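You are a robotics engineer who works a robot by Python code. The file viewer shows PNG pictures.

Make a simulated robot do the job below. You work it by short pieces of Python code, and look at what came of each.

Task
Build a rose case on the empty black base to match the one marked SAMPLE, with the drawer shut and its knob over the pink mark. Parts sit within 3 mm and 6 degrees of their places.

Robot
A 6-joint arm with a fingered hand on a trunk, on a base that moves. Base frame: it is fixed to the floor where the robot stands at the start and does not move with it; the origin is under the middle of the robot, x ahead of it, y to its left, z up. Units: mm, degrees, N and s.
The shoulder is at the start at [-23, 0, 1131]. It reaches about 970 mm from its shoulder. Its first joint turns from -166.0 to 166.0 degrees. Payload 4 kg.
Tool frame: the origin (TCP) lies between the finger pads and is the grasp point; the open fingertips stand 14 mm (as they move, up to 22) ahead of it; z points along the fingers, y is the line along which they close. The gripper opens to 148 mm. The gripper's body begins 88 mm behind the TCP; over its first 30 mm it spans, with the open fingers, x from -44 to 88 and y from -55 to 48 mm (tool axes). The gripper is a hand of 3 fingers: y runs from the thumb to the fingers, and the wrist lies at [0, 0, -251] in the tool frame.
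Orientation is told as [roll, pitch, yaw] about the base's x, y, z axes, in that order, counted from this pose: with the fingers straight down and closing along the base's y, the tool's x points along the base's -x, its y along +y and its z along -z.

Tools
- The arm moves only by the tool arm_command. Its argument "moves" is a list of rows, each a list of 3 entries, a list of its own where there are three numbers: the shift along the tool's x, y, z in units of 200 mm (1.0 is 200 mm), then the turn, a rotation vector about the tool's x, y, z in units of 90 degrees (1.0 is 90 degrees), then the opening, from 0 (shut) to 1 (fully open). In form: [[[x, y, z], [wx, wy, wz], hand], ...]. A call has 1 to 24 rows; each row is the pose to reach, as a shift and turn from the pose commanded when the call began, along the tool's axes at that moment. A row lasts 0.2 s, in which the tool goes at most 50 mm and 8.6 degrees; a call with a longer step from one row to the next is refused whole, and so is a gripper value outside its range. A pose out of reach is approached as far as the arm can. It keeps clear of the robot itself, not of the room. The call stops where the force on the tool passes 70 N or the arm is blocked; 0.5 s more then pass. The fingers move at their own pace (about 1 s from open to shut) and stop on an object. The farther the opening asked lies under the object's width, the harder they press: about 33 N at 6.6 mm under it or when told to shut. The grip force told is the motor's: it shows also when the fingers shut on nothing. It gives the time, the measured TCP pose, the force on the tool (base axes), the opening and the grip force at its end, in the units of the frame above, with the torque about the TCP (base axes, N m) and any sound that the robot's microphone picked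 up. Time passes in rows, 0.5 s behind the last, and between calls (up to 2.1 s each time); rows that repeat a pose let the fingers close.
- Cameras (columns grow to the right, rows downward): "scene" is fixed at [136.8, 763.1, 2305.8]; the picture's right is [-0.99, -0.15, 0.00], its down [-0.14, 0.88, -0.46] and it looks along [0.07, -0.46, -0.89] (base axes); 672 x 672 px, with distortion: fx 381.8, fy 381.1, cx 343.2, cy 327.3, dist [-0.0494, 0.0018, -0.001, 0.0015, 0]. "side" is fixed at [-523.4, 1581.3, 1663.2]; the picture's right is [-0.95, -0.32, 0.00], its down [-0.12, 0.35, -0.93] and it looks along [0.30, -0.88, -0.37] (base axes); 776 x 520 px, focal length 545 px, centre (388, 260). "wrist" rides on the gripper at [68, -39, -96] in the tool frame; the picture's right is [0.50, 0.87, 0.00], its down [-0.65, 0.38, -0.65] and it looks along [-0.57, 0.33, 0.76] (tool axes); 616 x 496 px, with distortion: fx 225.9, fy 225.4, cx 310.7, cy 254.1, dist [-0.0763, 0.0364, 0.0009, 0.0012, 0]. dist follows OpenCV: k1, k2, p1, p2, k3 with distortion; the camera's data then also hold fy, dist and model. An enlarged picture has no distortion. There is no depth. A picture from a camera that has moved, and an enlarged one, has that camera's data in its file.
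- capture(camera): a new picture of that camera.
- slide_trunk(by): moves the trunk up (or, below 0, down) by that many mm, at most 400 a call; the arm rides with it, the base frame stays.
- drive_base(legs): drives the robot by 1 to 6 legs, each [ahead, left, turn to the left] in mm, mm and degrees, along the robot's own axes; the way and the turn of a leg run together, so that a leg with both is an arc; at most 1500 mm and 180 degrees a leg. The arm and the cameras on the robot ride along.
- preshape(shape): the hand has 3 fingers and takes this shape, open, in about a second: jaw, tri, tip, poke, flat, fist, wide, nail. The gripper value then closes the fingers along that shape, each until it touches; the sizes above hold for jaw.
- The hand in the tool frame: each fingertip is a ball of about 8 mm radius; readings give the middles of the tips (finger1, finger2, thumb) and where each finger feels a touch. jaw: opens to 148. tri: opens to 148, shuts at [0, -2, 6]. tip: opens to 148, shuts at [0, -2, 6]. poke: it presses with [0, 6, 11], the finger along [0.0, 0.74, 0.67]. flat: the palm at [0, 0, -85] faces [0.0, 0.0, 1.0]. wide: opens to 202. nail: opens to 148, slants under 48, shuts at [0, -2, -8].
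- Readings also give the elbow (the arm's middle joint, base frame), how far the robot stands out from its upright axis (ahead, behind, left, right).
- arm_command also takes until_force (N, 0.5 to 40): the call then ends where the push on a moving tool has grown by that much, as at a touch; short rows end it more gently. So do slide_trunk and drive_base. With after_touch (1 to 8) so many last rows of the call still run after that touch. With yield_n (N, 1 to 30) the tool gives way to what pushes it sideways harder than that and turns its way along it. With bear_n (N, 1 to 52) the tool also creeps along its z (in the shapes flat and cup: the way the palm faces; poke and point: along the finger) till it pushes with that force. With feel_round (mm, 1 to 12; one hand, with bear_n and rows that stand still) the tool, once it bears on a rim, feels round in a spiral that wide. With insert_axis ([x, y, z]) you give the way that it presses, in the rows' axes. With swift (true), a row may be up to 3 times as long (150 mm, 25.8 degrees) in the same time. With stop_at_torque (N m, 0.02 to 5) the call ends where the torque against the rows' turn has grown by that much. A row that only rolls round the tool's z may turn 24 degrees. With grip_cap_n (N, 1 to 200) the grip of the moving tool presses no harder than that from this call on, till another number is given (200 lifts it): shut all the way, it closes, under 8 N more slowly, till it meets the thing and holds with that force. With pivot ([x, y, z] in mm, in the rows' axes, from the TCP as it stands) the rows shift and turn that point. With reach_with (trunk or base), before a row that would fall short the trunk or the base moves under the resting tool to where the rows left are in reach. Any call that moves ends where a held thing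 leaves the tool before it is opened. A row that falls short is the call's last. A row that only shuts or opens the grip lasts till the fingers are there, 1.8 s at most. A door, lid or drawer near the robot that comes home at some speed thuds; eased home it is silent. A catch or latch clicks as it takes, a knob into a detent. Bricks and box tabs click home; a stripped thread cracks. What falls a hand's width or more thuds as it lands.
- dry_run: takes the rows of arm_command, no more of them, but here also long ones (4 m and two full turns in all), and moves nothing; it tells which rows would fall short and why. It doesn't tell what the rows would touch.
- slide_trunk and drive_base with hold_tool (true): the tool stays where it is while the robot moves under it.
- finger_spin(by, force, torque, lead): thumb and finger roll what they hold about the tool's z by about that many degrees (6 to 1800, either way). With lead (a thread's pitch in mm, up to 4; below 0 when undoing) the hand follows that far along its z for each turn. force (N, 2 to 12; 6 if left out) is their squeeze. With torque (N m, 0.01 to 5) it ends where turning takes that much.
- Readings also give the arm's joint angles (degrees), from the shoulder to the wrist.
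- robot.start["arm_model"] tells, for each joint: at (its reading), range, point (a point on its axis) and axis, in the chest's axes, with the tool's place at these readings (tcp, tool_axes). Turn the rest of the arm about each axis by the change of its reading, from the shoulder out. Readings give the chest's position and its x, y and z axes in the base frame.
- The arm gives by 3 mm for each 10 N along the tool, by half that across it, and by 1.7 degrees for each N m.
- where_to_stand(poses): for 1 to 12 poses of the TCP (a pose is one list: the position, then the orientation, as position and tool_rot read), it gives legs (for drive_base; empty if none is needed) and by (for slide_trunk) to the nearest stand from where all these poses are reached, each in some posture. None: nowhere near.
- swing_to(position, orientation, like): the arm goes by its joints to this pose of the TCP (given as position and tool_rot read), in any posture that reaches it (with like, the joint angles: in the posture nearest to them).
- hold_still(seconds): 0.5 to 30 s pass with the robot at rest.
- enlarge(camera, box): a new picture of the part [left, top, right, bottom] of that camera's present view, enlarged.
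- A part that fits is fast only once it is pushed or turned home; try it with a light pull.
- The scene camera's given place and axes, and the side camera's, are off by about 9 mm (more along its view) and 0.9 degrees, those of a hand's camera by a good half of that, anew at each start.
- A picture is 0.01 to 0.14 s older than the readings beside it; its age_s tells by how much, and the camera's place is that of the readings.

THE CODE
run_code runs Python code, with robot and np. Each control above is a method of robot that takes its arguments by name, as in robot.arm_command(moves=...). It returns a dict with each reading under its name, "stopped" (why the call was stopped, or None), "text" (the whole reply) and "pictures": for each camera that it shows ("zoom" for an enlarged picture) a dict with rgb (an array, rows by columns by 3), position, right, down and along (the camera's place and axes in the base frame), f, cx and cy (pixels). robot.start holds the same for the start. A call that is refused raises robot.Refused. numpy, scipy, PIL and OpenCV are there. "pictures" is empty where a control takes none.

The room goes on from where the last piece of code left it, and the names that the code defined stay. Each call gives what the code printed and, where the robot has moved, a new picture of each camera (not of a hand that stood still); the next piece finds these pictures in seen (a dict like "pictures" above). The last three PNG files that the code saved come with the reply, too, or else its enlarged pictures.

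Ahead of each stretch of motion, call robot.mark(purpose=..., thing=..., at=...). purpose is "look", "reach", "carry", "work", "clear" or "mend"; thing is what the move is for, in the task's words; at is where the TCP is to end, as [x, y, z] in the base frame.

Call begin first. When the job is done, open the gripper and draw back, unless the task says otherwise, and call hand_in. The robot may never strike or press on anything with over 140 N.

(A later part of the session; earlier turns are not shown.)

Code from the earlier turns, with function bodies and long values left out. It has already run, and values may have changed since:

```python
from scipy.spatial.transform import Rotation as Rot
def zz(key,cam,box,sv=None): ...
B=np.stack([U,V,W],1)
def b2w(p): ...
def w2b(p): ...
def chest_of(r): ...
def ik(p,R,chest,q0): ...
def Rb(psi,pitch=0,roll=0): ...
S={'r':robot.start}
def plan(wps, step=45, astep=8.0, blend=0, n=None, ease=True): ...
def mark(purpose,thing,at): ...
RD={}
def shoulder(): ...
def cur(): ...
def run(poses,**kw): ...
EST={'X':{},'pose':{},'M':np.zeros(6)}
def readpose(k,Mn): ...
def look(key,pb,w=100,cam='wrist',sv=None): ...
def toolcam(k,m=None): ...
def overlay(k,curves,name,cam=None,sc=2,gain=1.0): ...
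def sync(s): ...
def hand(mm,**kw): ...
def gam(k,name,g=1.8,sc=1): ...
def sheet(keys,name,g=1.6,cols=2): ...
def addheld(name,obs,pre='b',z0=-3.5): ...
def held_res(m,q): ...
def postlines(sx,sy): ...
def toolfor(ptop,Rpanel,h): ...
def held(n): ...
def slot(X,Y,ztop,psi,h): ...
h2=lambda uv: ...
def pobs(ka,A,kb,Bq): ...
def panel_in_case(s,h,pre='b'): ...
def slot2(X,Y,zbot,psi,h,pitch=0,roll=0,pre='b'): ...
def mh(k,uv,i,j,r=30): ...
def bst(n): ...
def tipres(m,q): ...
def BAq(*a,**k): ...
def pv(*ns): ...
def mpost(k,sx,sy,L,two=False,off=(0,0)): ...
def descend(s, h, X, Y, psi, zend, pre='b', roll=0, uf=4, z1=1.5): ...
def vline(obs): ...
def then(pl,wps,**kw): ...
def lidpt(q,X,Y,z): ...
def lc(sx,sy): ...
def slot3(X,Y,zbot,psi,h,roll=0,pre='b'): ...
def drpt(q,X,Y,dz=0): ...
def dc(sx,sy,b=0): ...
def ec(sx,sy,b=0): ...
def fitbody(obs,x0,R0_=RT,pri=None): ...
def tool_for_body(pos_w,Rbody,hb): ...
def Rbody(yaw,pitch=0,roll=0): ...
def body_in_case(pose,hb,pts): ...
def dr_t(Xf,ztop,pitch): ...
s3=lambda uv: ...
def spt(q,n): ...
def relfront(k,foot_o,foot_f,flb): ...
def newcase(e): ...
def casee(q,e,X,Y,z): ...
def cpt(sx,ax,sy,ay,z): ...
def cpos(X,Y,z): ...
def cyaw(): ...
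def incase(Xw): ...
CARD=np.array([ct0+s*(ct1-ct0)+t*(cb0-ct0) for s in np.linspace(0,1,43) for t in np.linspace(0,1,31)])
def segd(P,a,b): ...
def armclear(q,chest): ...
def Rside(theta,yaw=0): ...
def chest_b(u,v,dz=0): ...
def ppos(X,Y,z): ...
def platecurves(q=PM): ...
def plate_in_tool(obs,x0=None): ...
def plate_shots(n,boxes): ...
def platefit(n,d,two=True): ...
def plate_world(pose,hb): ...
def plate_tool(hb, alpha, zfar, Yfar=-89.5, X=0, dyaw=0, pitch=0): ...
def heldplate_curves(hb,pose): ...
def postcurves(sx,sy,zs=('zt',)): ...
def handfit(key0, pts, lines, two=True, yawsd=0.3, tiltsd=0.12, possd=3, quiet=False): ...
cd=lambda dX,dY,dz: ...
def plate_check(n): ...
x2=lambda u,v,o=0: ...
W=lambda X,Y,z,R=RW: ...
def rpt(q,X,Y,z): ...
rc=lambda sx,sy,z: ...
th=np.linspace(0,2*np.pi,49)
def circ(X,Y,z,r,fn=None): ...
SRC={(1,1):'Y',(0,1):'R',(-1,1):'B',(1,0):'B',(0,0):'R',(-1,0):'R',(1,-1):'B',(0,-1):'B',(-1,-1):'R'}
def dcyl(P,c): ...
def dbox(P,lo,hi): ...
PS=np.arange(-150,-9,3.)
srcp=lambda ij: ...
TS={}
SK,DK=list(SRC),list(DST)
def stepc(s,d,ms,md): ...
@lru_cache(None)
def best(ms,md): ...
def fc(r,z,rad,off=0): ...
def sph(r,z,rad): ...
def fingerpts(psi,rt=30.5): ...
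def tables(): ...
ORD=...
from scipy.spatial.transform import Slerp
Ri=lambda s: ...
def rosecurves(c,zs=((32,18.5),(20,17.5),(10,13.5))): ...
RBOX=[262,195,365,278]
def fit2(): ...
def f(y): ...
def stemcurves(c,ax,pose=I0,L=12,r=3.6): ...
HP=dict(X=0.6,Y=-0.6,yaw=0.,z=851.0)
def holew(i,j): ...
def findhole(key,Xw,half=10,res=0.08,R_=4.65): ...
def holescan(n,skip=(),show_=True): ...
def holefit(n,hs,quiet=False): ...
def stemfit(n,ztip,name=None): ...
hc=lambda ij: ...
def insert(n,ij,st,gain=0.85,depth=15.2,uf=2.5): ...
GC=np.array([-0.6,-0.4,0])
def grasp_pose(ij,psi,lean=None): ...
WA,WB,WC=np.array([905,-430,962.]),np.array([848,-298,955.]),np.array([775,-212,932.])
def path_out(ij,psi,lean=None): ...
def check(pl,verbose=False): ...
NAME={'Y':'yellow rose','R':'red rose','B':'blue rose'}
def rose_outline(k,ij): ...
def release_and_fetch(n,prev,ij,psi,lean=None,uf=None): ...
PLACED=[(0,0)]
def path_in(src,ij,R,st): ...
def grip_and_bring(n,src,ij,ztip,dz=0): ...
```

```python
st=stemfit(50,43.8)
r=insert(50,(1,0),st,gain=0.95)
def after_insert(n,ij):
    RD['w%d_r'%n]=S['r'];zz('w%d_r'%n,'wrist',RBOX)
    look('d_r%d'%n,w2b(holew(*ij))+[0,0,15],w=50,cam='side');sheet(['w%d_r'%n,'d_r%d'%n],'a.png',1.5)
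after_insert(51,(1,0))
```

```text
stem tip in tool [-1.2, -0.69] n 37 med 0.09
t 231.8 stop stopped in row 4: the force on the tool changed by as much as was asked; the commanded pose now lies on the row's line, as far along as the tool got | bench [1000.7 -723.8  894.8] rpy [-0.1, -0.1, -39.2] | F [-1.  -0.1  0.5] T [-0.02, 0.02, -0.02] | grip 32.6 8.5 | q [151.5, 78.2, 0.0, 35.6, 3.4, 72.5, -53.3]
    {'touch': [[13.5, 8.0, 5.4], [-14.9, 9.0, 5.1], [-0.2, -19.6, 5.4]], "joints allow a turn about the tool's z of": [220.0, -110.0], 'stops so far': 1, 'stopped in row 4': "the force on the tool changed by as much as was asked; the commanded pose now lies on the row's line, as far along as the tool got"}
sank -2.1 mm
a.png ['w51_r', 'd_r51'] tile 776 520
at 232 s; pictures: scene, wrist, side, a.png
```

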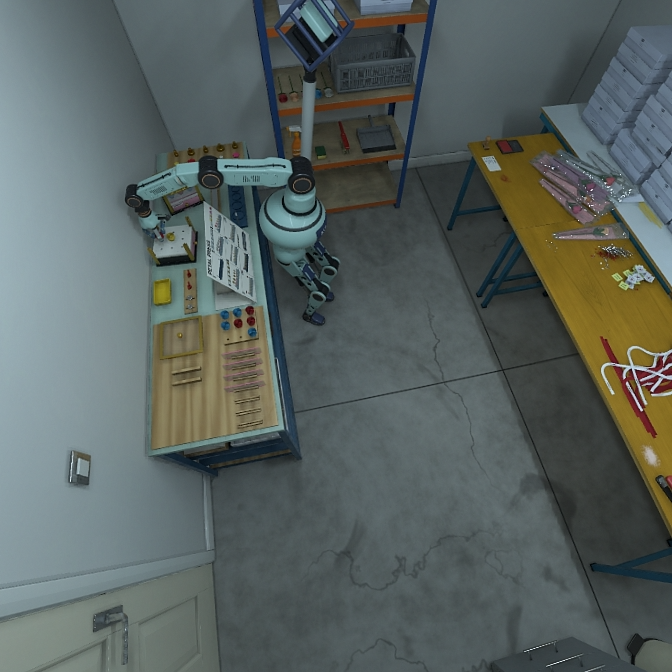

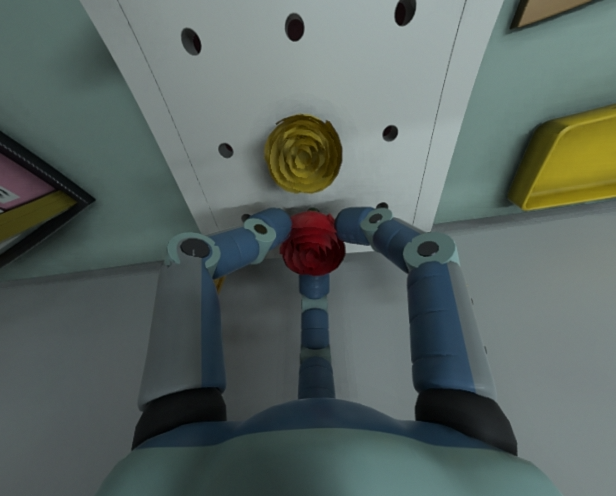

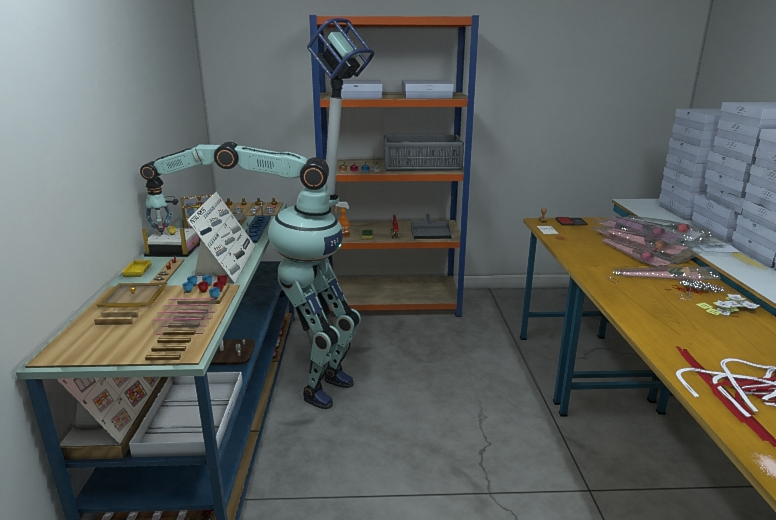

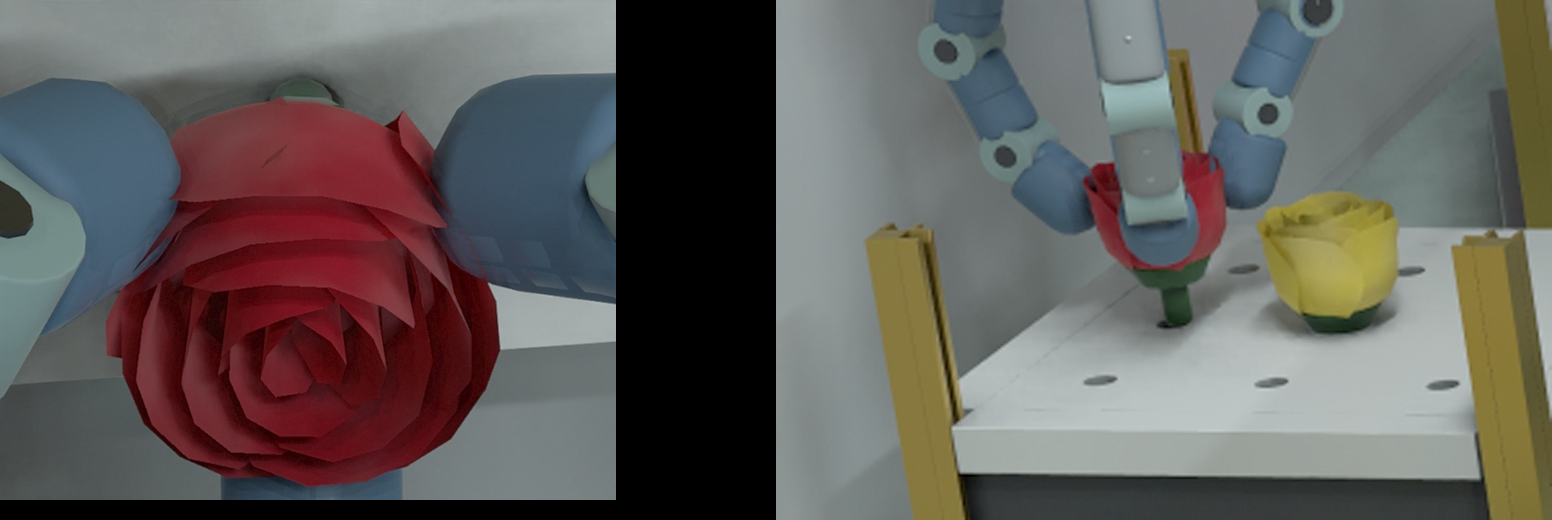

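```python
hs=holescan(51,skip=PLACED+[(1,0)],show_=False);po=holefit(51,hs);os_=__import__('os');os_.remove('holes.png')
st=stemfit(51,43.8);print('tip - hole',w2b(po[0]+po[1]@st-holew(1,0)))
overlay('w51_st',[hc((1,0))]+stemcurves(st-[0,0,14],[0,0,1],po,L=14,r=4)[2:3],'a.png',gain=1.6)
look('d_r51',w2b(holew(1,0))+[0,0,10],w=30,cam='side');gam('d_r51','b.png',1.6,1)
```

```text
holes [(0, -1), (0, 1)] hand vs reading [0.15, -0.41, -0.22, 0.0, -0.0, -0.02] sd [0.1, 0.11, 0.19] res [ 0. -0. -0.  0.]
stem tip in tool [-0.9, -0.79] n 41 med 0.11
tip - hole [-1.2 -0.4 -0.3]
at 232 s; pictures: a.png, b.png
```

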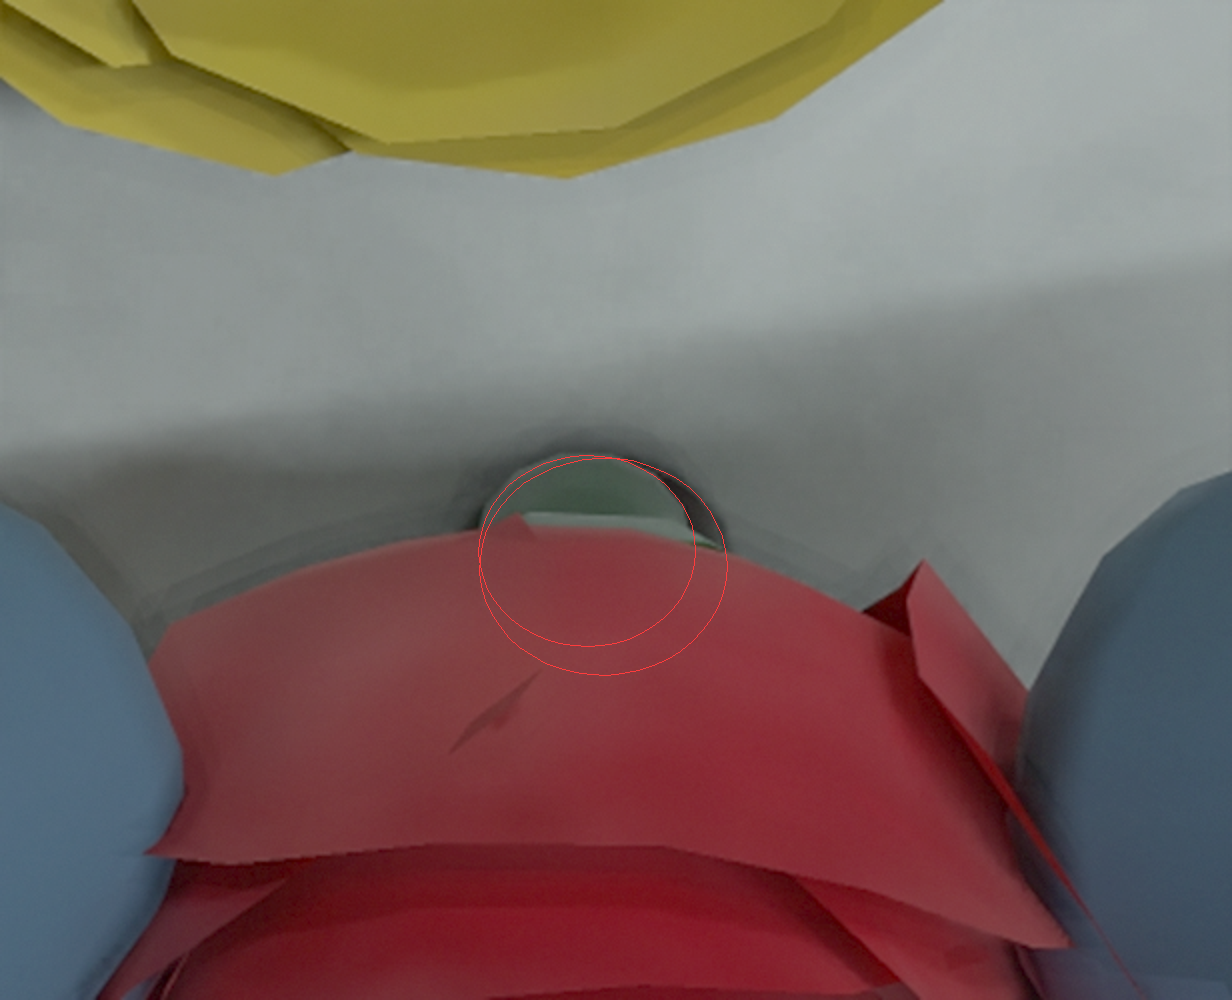

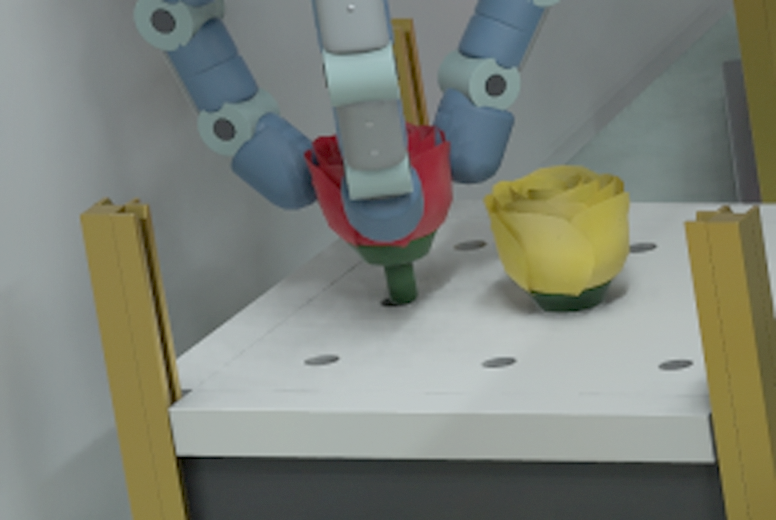

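```python
sync('w51');p,R=cur();pb=w2b(p)
pl=plan([(pb+[1.3,0.4,0.6],R,0)],n=1);pl=then(pl,[(pb+[1.3,0.4,-15],R,0)],n=5,ease=False)
r=run(pl,until_force=2.5);print('sank',RD['w51_st']['position'][2]-r['position'][2]);after_insert(52,(1,0))
```

```text
t 233.8 stop stopped in row 6: the force on the tool changed by as much as was asked; the commanded pose now lies on the row's line, as far along as the tool got | bench [1003.  -724.8  881.1] rpy [-0.1, -0.2, -39.2] | F [-0.2 -0.2  0.7] T [0.01, -0.01, 0.03] | grip 32.8 8.9 | q [151.5, 79.7, 0.0, 34.6, 3.4, 71.9, -53.2]
    {'touch': [[13.7, 7.0, 6.1], [-16.5, 8.1, 4.4], [0.3, -19.5, 5.1]], "joints allow a turn about the tool's z of": [220.0, -110.0], 'stops so far': 1, 'stopped in row 6': "the force on the tool changed by as much as was asked; the commanded pose now lies on the row's line, as far along as the tool got"}
sank 13.699999999999932
a.png ['w52_r', 'd_r52'] tile 776 520
at 234 s; pictures: scene, wrist, side, a.png
```

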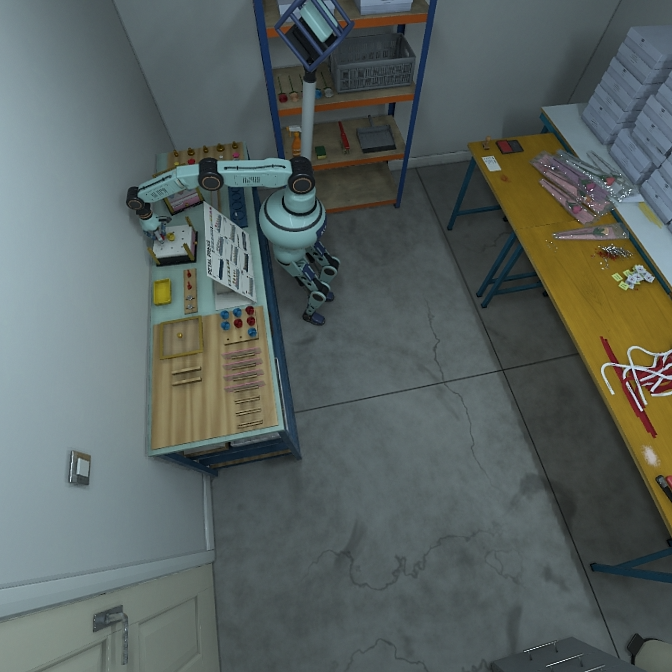

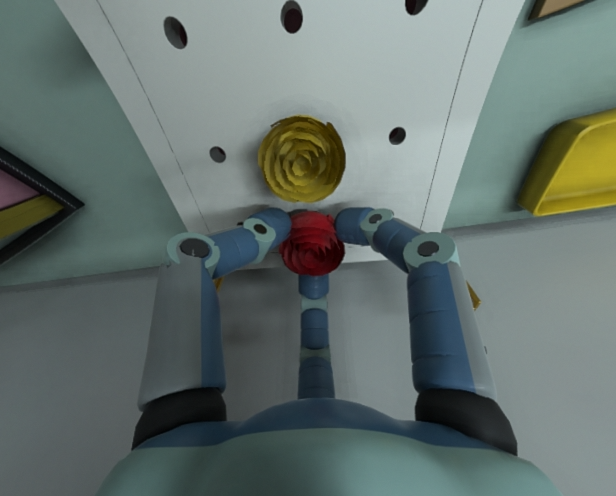

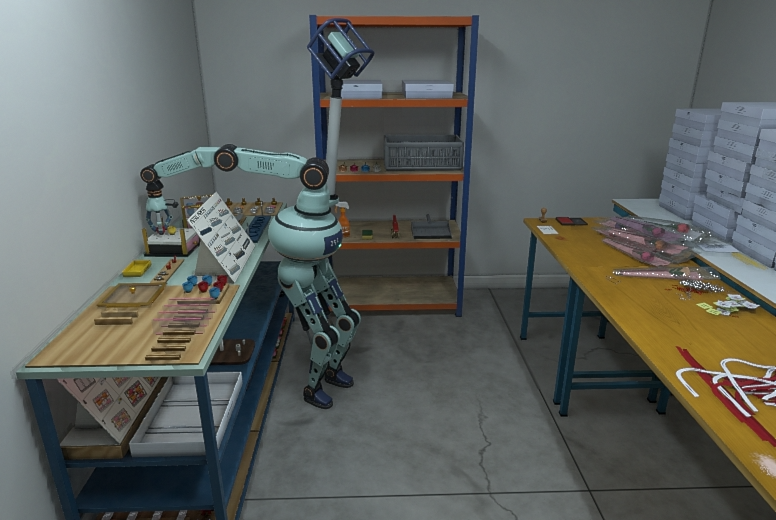

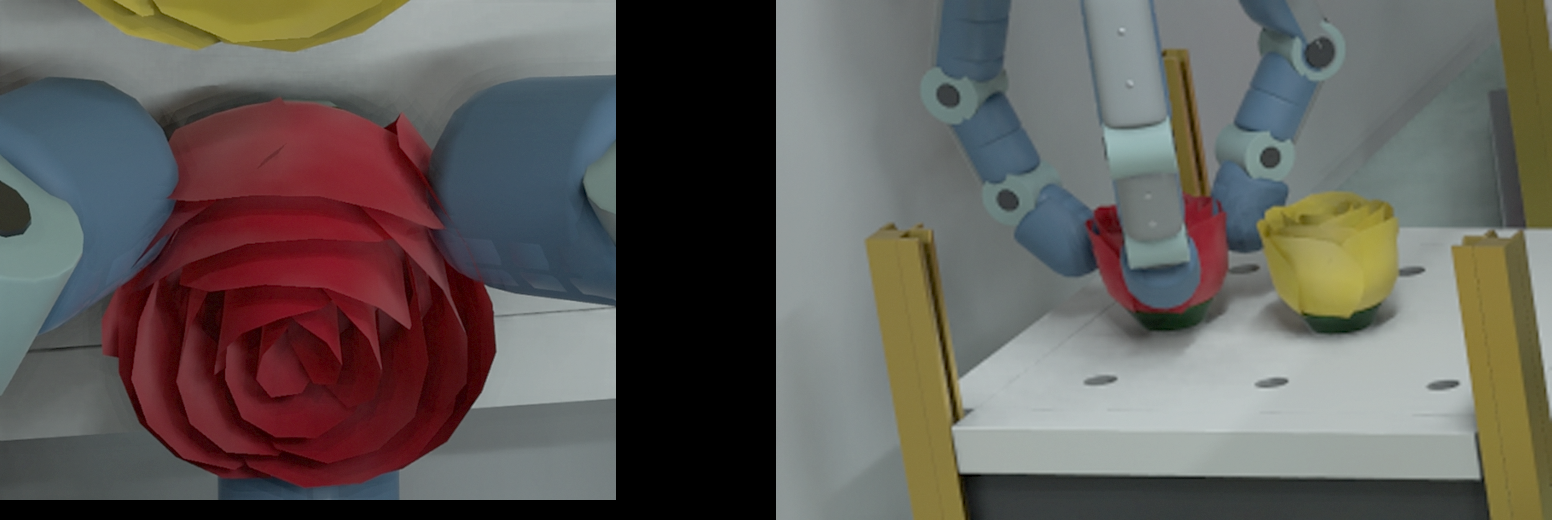

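```python
PLACED.append((1,0));HP['z']=850.5
def path_in(src,ij,R,st):
    p,_=cur();pb=w2b(p);tgt=w2b(holew(*ij)-R@st)
    w=[(pb+[0,0,18],R,0),(pb+[0,0,78],R,0),(WC if src[1]>=0 else WC+[0,-10,0],R,0),(WB,R,0),(WA,R,0),((min(tgt[0],985)-4,tgt[1]+60,964),R,0),(tgt+[0,2,52],R,0),(tgt+[0,0,26],R,0)]
    pl=plan([w[0]],n=2);pl=then(pl,w[1:],step=46,blend=20,ease=False)
    return pl+[(b2w(tgt+[0,0,z]),R,0.) for z in(15,9,5.5,4)]
def grip_and_bring(n,src,ij,ztip,dz=0,shift=None):
    p,R=cur()
    if shift is not None: p=p+B@np.array(shift,float);r=run([(p,R,S['g'])])
    r=run([(p,R,0)],grip_cap_n=10)
    if not 27<r['grip_width']<38: print('odd grip');return None
    pl=path_in(src,ij,R,np.array([-0.5,-0.3,ztip]));check(pl);mark('carry',NAME[SRC[src]],w2b(pl[-1][0])-[0,0,18])
    r=run(pl);return hover_measure(n,ij,ztip)
def hover_measure(n,ij,ztip):
    hs=holescan(n,skip=PLACED+[ij],show_=False);st=stemfit(n,ztip)
    h,_=findhole('w%d_st'%n,holew(*ij));print('target hole',None if h is None else (np.round(h['d'],2).tolist(),round(h['r'],2),h['n']))
    if len(hs)<2 and h is not None and h['n']>=20: hs[ij]=('w%d_st'%n,h)
    po=holefit(n,hs) if hs else None
    if po is not None and st is not None:
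        print('tip - hole',w2b(po[0]+po[1]@st-holew(*ij)),'| hand - cmd',None if S['cmd'] is None else w2b(po[0]-S['cmd'][0]))
        overlay('w%d_st'%n,[hc(ij)]+stemcurves(st-[0,0,14],[0,0,1],po,L=14,r=4)[2:3],'a.png',gain=1.4)
    else: gam('w%d_st'%n,'a.png',1.4,2)
    if os_.path.exists('holes.png'): os_.remove('holes.png')
    return st
S['cmd']=readpose('w52_r',EST['Mn'])
r=release_and_fetch(53,'R',(-1,1),-66)
```

```text
t 235.1 stop None | bench [1003.  -724.8  880.9] rpy [-0.1, -0.1, -39.2] | F [-1.   0.2 -0.7] T [0.02, -0.02, 0.03] | grip 43.0 0.0 | q [151.5, 79.8, 0.0, 34.6, 3.4, 71.9, -53.2]
    {'mean force': [0.0, -0.22, 0.23], "joints allow a turn about the tool's z of": [220.0, -110.0], 'stops so far': 1}
   meas-cmd [ 0.6 -0.7 -0.2] [0.14, 0.11, 0.01]
t 239.9 stop None | bench [ 616.6 -144.8  834.2] rpy [0.1, 0.4, -65.9] | F [ 0.6 -0.7  0.6] T [-0.04, -0.03, 0.02] | grip 46.0 0.0 | q [89.8, 63.2, 0.0, 64.5, 9.4, 52.4, 30.4]
    {"joints allow a turn about the tool's z of": [140.0, -200.0], 'stops so far': 1}
   meas-cmd [-2.8 -0.8  0.5] [0.41, 0.07, 0.1]
at 240 s; pictures: scene, wrist, side, a.png, b.png
```

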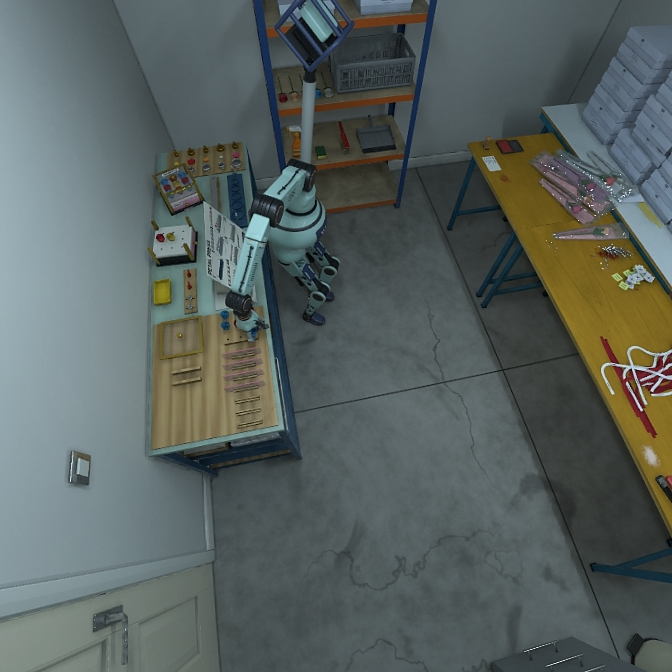

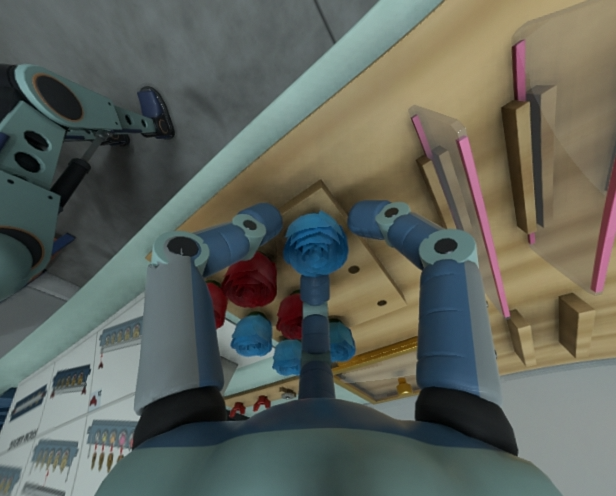

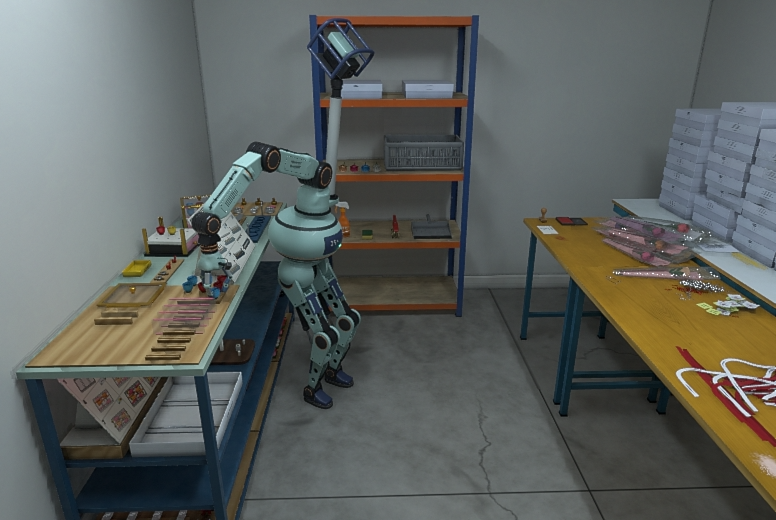

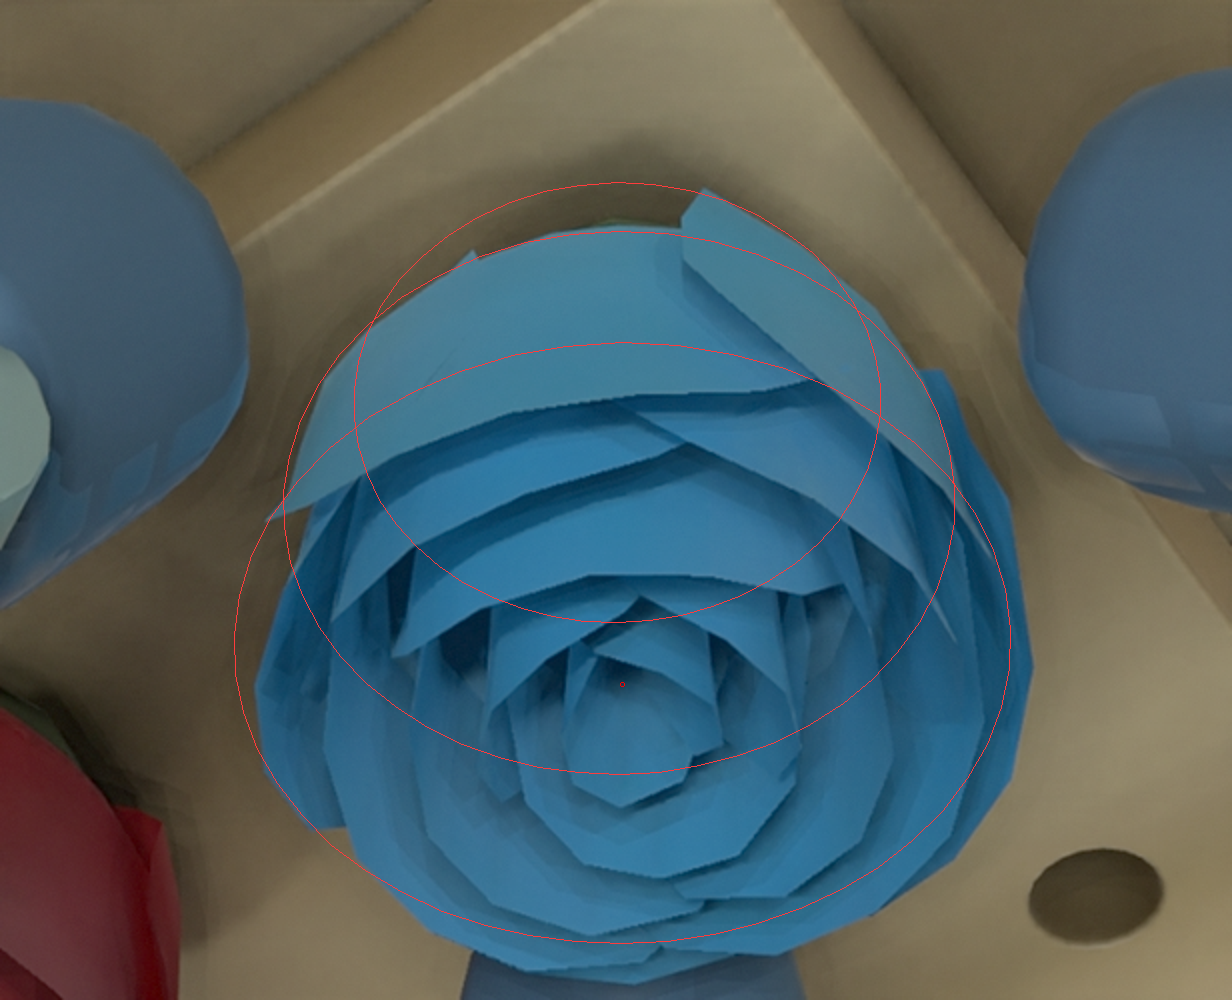

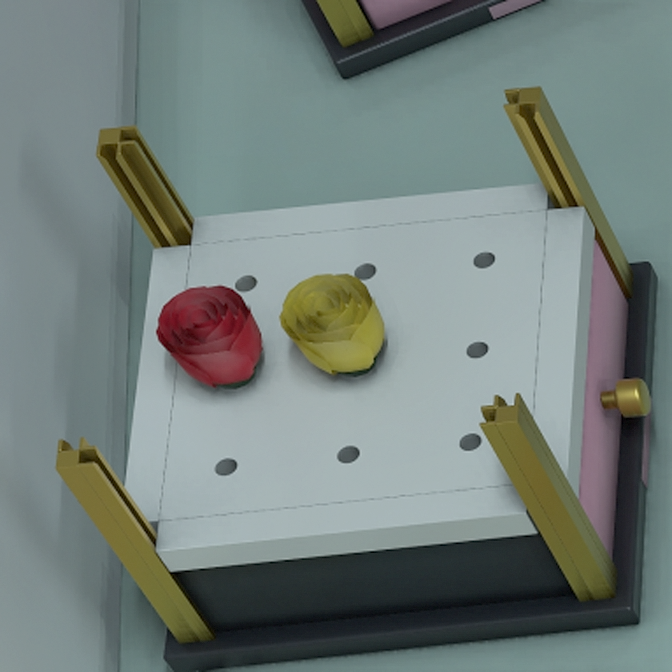

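```python
st=grip_and_bring(54,(-1,1),(1,1),43.7,shift=(1.9,-0.6,0))
```

```text
t 240.4 stop None | bench [ 617.7 -144.7  834.2] rpy [0.1, 0.4, -65.9] | F [-0.1  0.1  0.7] T [0.03, 0.01, 0.02] | grip 46.0 0.1 | q [90.0, 63.3, 0.0, 64.3, 9.4, 52.5, 30.3]
    {"joints allow a turn about the tool's z of": [140.0, -200.0], 'stops so far': 1}
   meas-cmd [-3.6 -0.1  0.5] [0.41, 0.07, 0.1]
t 241.8 stop None | bench [ 617.7 -144.7  834.5] rpy [0.1, 0.4, -65.9] | F [ 0.3 -0.   0.4] T [-0.0, -0.01, -0.01] | grip 33.4 9.9 | q [90.0, 63.3, 0.0, 64.3, 9.3, 52.5, 30.3]
    {'mean force': [0.26, 0.17, -0.06], 'touch': [[15.8, 8.3, 4.8], [-15.2, 10.2, 4.6], [-0.6, -17.5, 5.4]], "joints allow a turn about the tool's z of": [140.0, -200.0], 'stops so far': 1}
   meas-cmd [-3.7 -0.   0.8] [0.41, 0.07, 0.1]
23 rows; min clearance {'fore': 125, 'elb': 104, 'up': 119, 'hand': 41, 'cam': 47, 'fing': 48} reach 715
t 246.7 stop None | bench [1005.7 -671.8  897.4] rpy [0.1, 0.4, -65.9] | F [ 0.8  0.5 -1.3] T [0.0, -0.04, 0.01] | grip 33.3 10.4 | q [147.5, 80.0, 0.0, 30.7, 4.3, 75.5, -22.8]
    {'touch': [[16.1, 8.3, 5.4], [-15.2, 8.6, 5.0], [-1.0, -18.1, 5.3]], "joints allow a turn about the tool's z of": [190.0, -150.0], 'stops so far': 1}
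   meas-cmd [ 0.1  2.7 -0.8] [0.41, 0.07, 0.1]
stem tip in tool [-1.04, 0.63] n 34 med 0.17
target hole None
holes [(-1, 0), (0, 1)] hand vs reading [0.14, -0.29, 0.27, -0.01, 0.01, 0.02] sd [0.11, 0.18, 0.29] res [-0.1  0.   0.1 -0. ]
tip - hole [0.8 2.8 3.7] | hand - cmd [-0.2  2.7 -0.3]
at 247 s; pictures: scene, wrist, side, a.png
```

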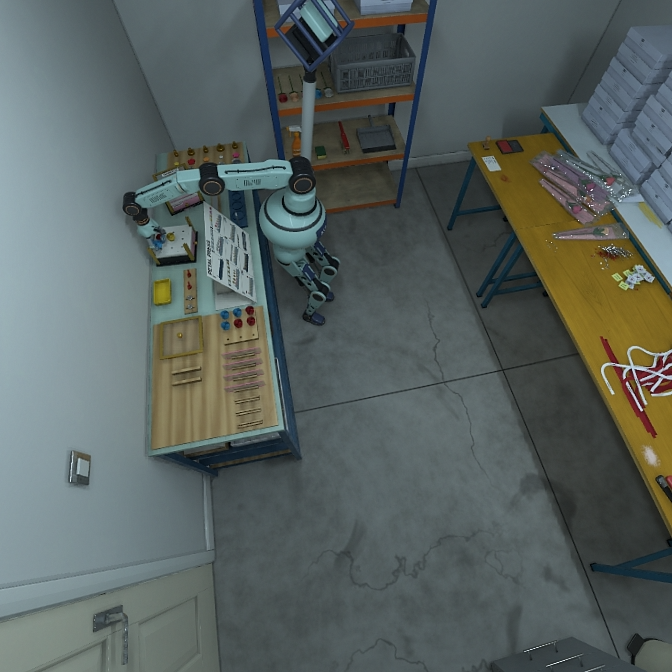

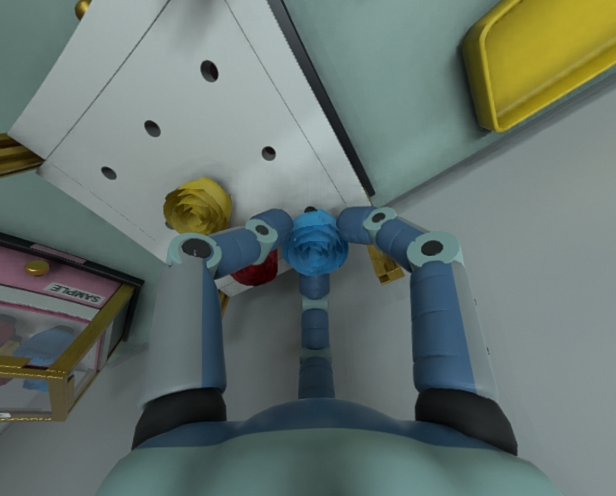

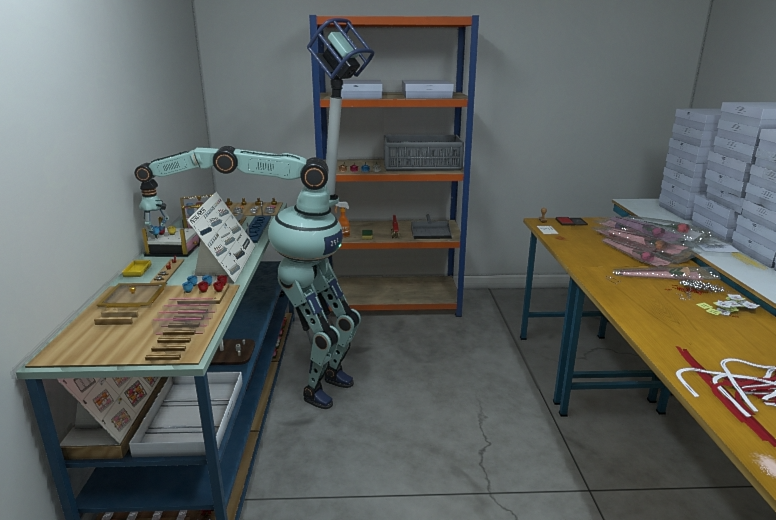

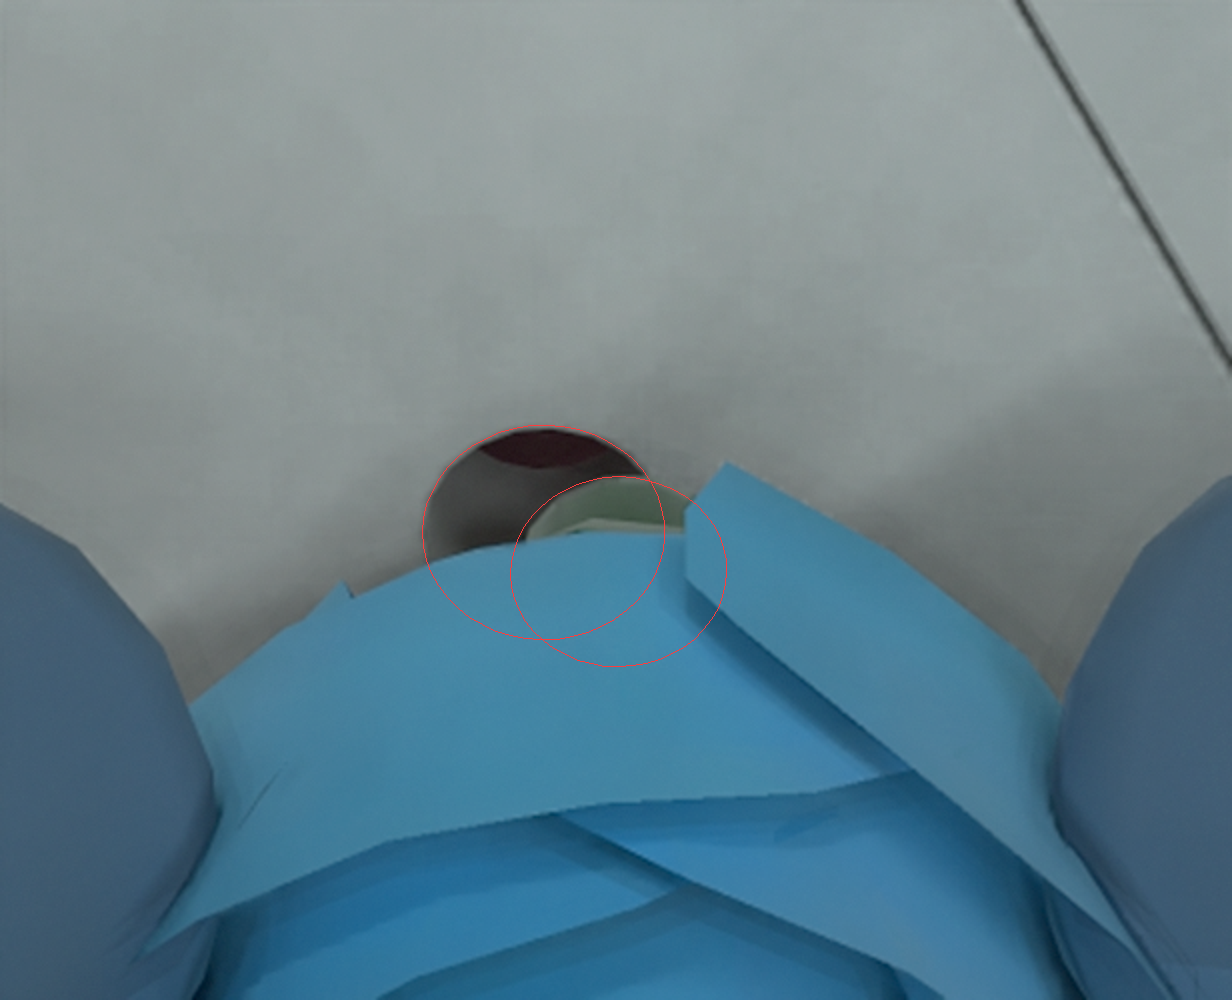

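```python
NN={'n':54}
def tiperr(n,ij,st): po=EST['pose']['w%d'%n];return w2b(po[0]+po[1]@st-holew(*ij))
def seat(n,ij,st,tol=0.9,maxit=2):
    for it in range(maxit):
        e=tiperr(n,ij,st)
        if np.hypot(*e[:2])<tol: break
        sync('w%d'%n);p,R=cur();pb=w2b(p);d=np.array([-e[0]*0.9,-e[1]*0.9,min(0,1.8-e[2])])
        r=run([(b2w(pb+d*s),R,0.) for s in(0.7,1)],until_force=2.5)
        n+=1;st=hover_measure(n,ij,st[2]);NN['n']=n
        if st is None or 'w%d'%n not in EST['pose']: return None
    e=tiperr(n,ij,st)
    if np.hypot(*e[:2])>1.2: print('still off');return st
    sync('w%d'%n);p,R=cur();pb=w2b(p);c=-0.85*np.array([e[0],e[1],0])
    pl=[(b2w(pb+c+[0,0,min(0,1.5-e[2])]),R,0.)];pl=then(pl,[(pb+c+[0,0,-e[2]-15.2],R,0)],n=5,ease=False)
    z1=RD['w%d_st'%n]['position'][2];r=run(pl,until_force=2.5);sank=z1-r['position'][2]-e[2];print('sank',round(sank,1))
    NN['n']=n+1;after_insert(n+1,ij)
    if sank>11.5: PLACED.append(ij);S['cmd']=readpose('w%d_r'%(n+1),EST['Mn'])
    return st
st=seat(54,(1,1),st);print(NN,PLACED)
```

```text
t 247.4 stop None | bench [1004.2 -675.7  895.8] rpy [0.1, 0.4, -65.9] | F [-0.3  0.5 -0.7] T [0.04, 0.01, 0.03] | grip 33.3 9.8 | q [147.8, 79.8, 0.0, 31.6, 4.3, 74.9, -23.2]
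    {'touch': [[15.7, 7.8, 5.9], [-15.6, 8.2, 6.2], [-0.6, -18.3, 5.1]], "joints allow a turn about the tool's z of": [190.0, -150.0], 'stops so far': 1}
   meas-cmd [-0.6 -1.3 -0.2] [0.06, 0.02, -0.09]
stem tip in tool [-0.38, 1.04] n 32 med 0.17
target hole None
holes [(-1, 0), (0, 1)] hand vs reading [0.45, -0.2, -0.17, -0.0, -0.0, 0.04] sd [0.11, 0.17, 0.28] res [ 0.   0.1 -0.  -0.1]
tip - hole [-0.1 -0.   1.1] | hand - cmd [-0.2 -1.1 -0.7]
t 249.4 stop stopped in row 6: the force on the tool changed by as much as was asked; the commanded pose now lies on the row's line, as far along as the tool got | bench [1005.1 -676.2  880.7] rpy [0.1, 0.4, -65.9] | F [-0.5  1.  -0.2] T [0.02, -0.02, -0.01] | grip 33.3 10.0 | q [147.8, 81.2, 0.0, 31.0, 4.4, 74.0, -23.2]
    {'touch': [[15.2, 7.8, 5.1], [-15.1, 9.1, 4.8], [-1.0, -17.1, 4.8]], "joints allow a turn about the tool's z of": [190.0, -150.0], 'stops so far': 1, 'stopped in row 6': "the force on the tool changed by as much as was asked; the commanded pose now lies on the row's line, as far along as the tool got"}
sank 14.0
a.png ['w56_r', 'd_r56'] tile 776 520
{'n': 56} [(0, 0), (1, 0), (1, 1)]
at 249 s; pictures: scene, wrist, side, a.png
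```

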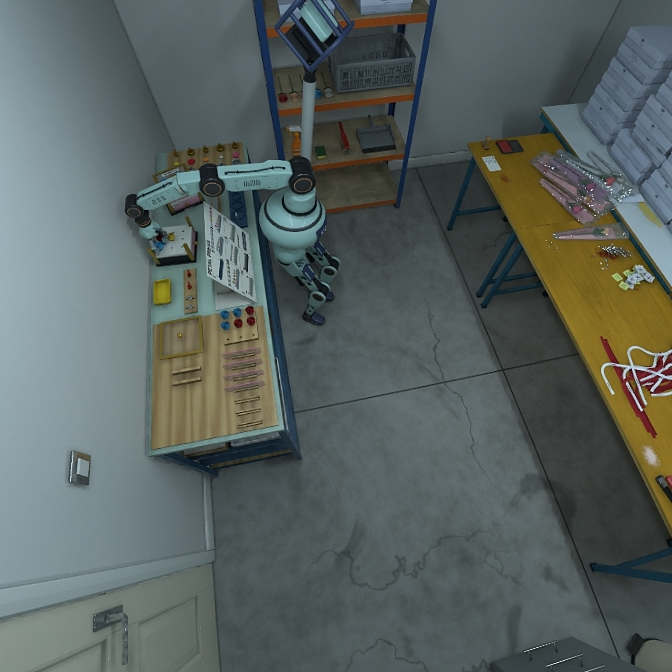

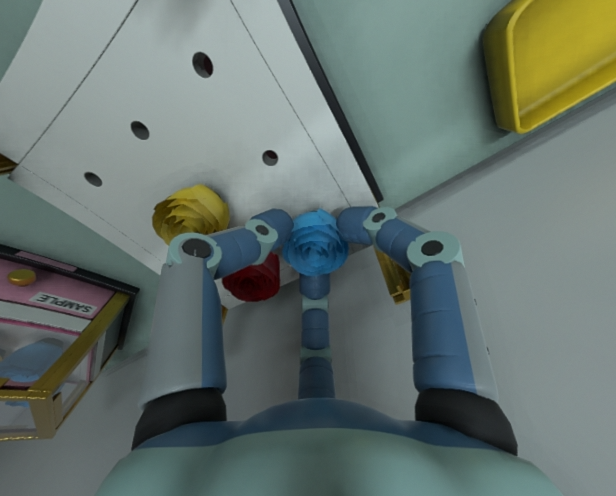

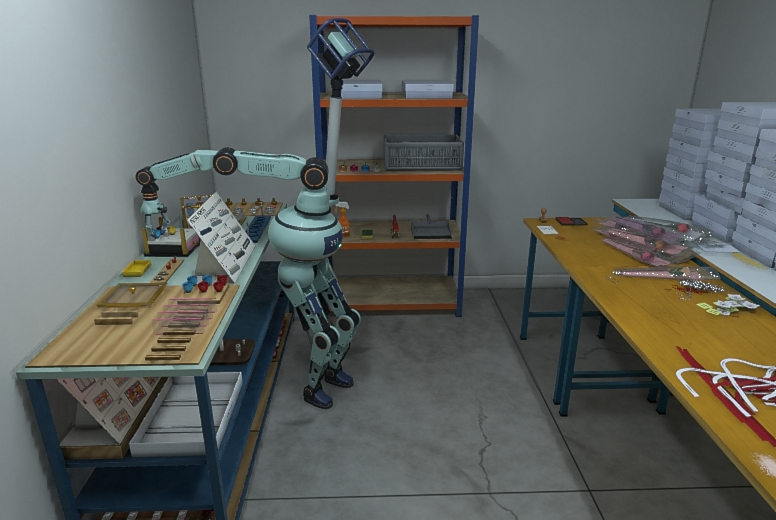

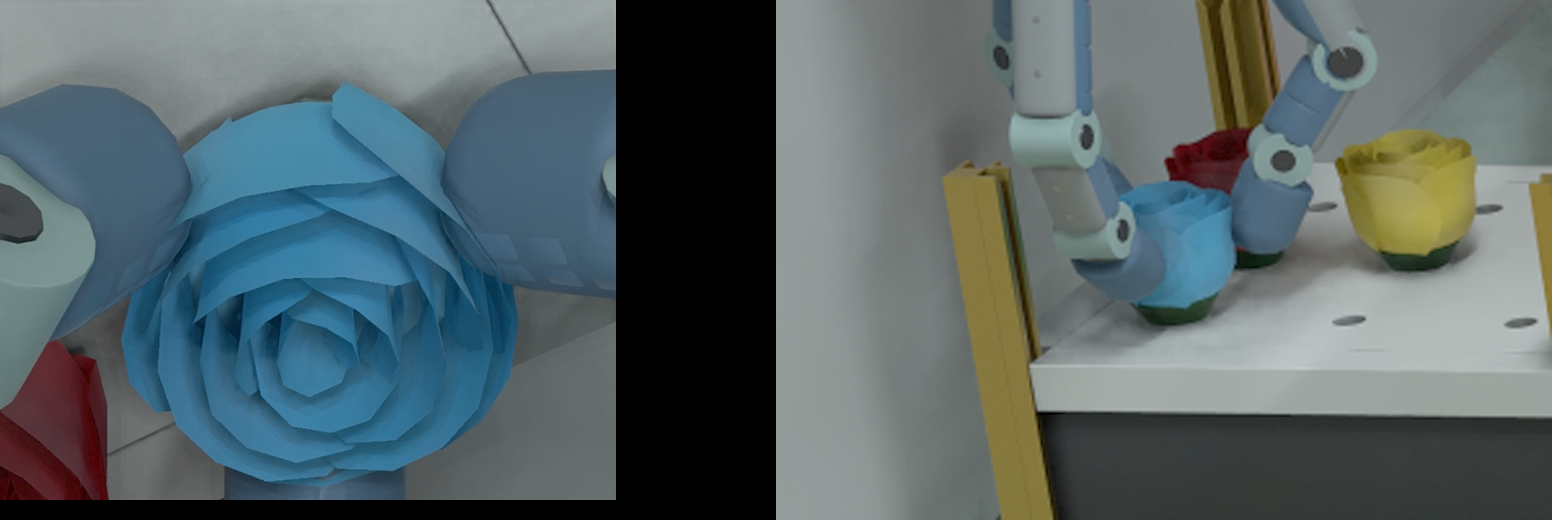

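```python
CE_=CARD[CARD[:,1]>-330]
for ij in SRC:
    for m,ps in enumerate(PS):
        P=fingerpts(ps,31.5);W_=P[:,:3]+srcp(ij)
        cardd=min((np.linalg.norm((W_+[0,0,dz])[:,None]-CE_[None],axis=2).min(1)-P[:,3]-1).min() for dz in range(0,90,12))
        TS[ij][m,0]=min(TS[ij][m,0],cardd)
best.cache_clear()
ms=sum(1<<SK.index(k) for k in[(-1,0),(-1,-1),(0,0),(0,-1),(1,-1),(1,0)]);md=sum(1<<DK.index(k) for k in PLACED)
o=best(ms,md);print(o[:2])
for s in o[2]: print(SRC[s[0]],s[0],s[1],[float(a) for a in s[2:]])
def path_out(ij,psi,lean=None):
    p,R=cur();pb=w2b(p);g,Rg=grasp_pose(ij,psi,lean);sl=Slerp([0,1],Rot.from_matrix([R,Rg]));Ri=lambda s:sl(s).as_matrix()
    up=pb+[0,0,72];w=[(up+([-4,0,0] if pb[0]>985 else 0),R,None)]
    w+=[((min(pb[0],975)-8,pb[1]+70,964),Ri(0.15),None),(WA,Ri(0.6),45),(WB,Ri(0.9),45),(WC if ij[1]>=0 else WC+[0,-10,0],Rg,45)]
    w+=[(g+[0,8 if ij[1]<0 else 0,75],Rg,45),(g+[0,0,30],Rg,45)]
    pl=plan(w,step=46,blend=18,ease=False);return pl+[(b2w(g+[0,0,z]),Rg,45/148) for z in(16,7,2,0)]
for s in o[2]: print(s[:3],end=' ');check(path_out(s[0],s[2]))
```

```text
(np.float64(2.0), np.float64(25.36913352657703))
R (-1, -1) (0, -1) [-120.0, 2.2, 5.8]
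R (-1, 0) (-1, 0) [-99.0, 15.6, 10.0]
R (0, 0) (0, 1) [-69.0, 8.3, 3.5]
B (0, -1) (-1, 1) [-69.0, 8.3, 3.5]
B (1, -1) (-1, -1) [-111.0, 9.8, 3.5]
B (1, 0) (1, -1) [-129.0, 53.5, 3.5]
((-1, -1), (0, -1), np.float64(-120.0)) 21 rows; min clearance {'fore': 93, 'elb': 125, 'up': 139, 'hand': 19, 'cam': 104, 'fing': 4} reach 712
((-1, 0), (-1, 0), np.float64(-99.0)) 22 rows; min clearance {'fore': 125, 'elb': 124, 'up': 137, 'hand': 41, 'cam': 80, 'fing': 49} reach 712
((0, 0), (0, 1), np.float64(-69.0)) 20 rows; min clearance {'fore': 94, 'elb': 125, 'up': 138, 'hand': 42, 'cam': 48, 'fing': 46} reach 712
((0, -1), (-1, 1), np.float64(-69.0)) 20 rows; min clearance {'fore': 52, 'elb': 125, 'up': 138, 'hand': 6, 'cam': 48, 'fing': 28} reach 712
((1, -1), (-1, -1), np.float64(-111.0)) 19 rows; min clearance {'fore': 28, 'elb': 125, 'up': 138, 'hand': 6, 'cam': 92, 'fing': 27} reach 712
((1, 0), (1, -1), np.float64(-129.0)) 19 rows; min clearance {'fore': 71, 'elb': 125, 'up': 138, 'hand': 41, 'cam': 113, 'fing': 57} reach 712
at 249 s; pictures: none, as the robot has not moved
```

```python
def near_src(g,R,ij,gm):
    if ij[1]<0: return [(g+[0,0,24],R,gm),(g+[0,15,52],R,gm),(g+[0,32,88],R,gm)]
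    return [(g+[0,0,30],R,gm),(g+[0,0,78],R,gm)]
def path_out(ij,psi,lean=None):
    p,R=cur();pb=w2b(p);g,Rg=grasp_pose(ij,psi,lean);sl=Slerp([0,1],Rot.from_matrix([R,Rg]));Ri=lambda s:sl(s).as_matrix()
    up=pb+[0,0,72];w=[(up+([-4,0,0] if pb[0]>985 else 0),R,None)]
    w+=[((min(pb[0],975)-8,pb[1]+70,964),Ri(0.15),None),(WA,Ri(0.6),45),(WB,Ri(0.9),45),(WC,Rg,45)]+near_src(g,Rg,ij,45)[::-1]
    pl=plan(w,step=46,blend=16,ease=False);return pl+[(b2w(g+[0,0,z]),Rg,45/148) for z in(13,6,2,0)]
def path_in(src,ij,R,st):
    p,_=cur();pb=w2b(p);tgt=w2b(holew(*ij)-R@st)
    w=near_src(pb,R,src,0)+[(WC,R,0),(WB,R,0),(WA,R,0),((min(tgt[0],985)-4,tgt[1]+60,966),R,0),(tgt+[0,2,58],R,0),(tgt+[0,0,26],R,0)]
    pl=plan([(pb+[0,0,16],R,0)],n=2);pl=then(pl,w,step=46,blend=16,ease=False)
    return pl+[(b2w(tgt+[0,0,z]),R,0.) for z in(15,9,5.5,4)]
for s,d,ps in ORD[3:]: print(s,d,ps,end=' ');check(path_out(s,ps))
r=release_and_fetch(57,'B',(-1,0),-81)
```

```text
(-1, 0) (-1, 0) -81 22 rows; min clearance {'fore': 125, 'elb': 124, 'up': 138, 'hand': 41, 'cam': 62, 'fing': 50} reach 712
(-1, -1) (0, 1) -69 22 rows; min clearance {'fore': 93, 'elb': 125, 'up': 138, 'hand': 20, 'cam': 49, 'fing': 15} reach 712
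(0, -1) (1, -1) -105 21 rows; min clearance {'fore': 52, 'elb': 125, 'up': 138, 'hand': 6, 'cam': 86, 'fing': 8} reach 712
(0, 0) (0, -1) -99 20 rows; min clearance {'fore': 94, 'elb': 125, 'up': 139, 'hand': 42, 'cam': 79, 'fing': 53} reach 712
(1, -1) (-1, -1) -111 20 rows; min clearance {'fore': 28, 'elb': 124, 'up': 138, 'hand': 6, 'cam': 92, 'fing': 36} reach 712
(1, 0) (-1, 1) -69 19 rows; min clearance {'fore': 71, 'elb': 125, 'up': 138, 'hand': 42, 'cam': 48, 'fing': 47} reach 712
t 250.5 stop None | bench [1005.2 -676.6  880.5] rpy [0.1, 0.4, -65.9] | F [-0.4 -0.1  0.3] T [-0.01, -0.01, -0.01] | grip 42.6 0.0 | q [147.8, 81.2, 0.0, 31.1, 4.3, 73.9, -23.2]
    {'mean force': [-0.28, 0.24, 0.46], "joints allow a turn about the tool's z of": [190.0, -150.0], 'stops so far': 1}
   meas-cmd [ 0.3 -0.4 -0.9] [0.06, 0.03, -0.03]
t 255.3 stop None | bench [ 620.1 -200.1  831.2] rpy [-0.0, -0.1, -80.7] | F [-0.  -0.6 -0.3] T [-0.01, 0.0, -0.02] | grip 47.0 0.1 | q [92.5, 57.3, 0.0, 79.1, 10.3, 44.4, 41.0]
    {"joints allow a turn about the tool's z of": [130.0, -210.0], 'stops so far': 1}
   meas-cmd [ 0.7 -0.  -2.5] [-0.1, -0.02, 0.3]
at 255 s; pictures: scene, wrist, side, a.png, b.png
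```

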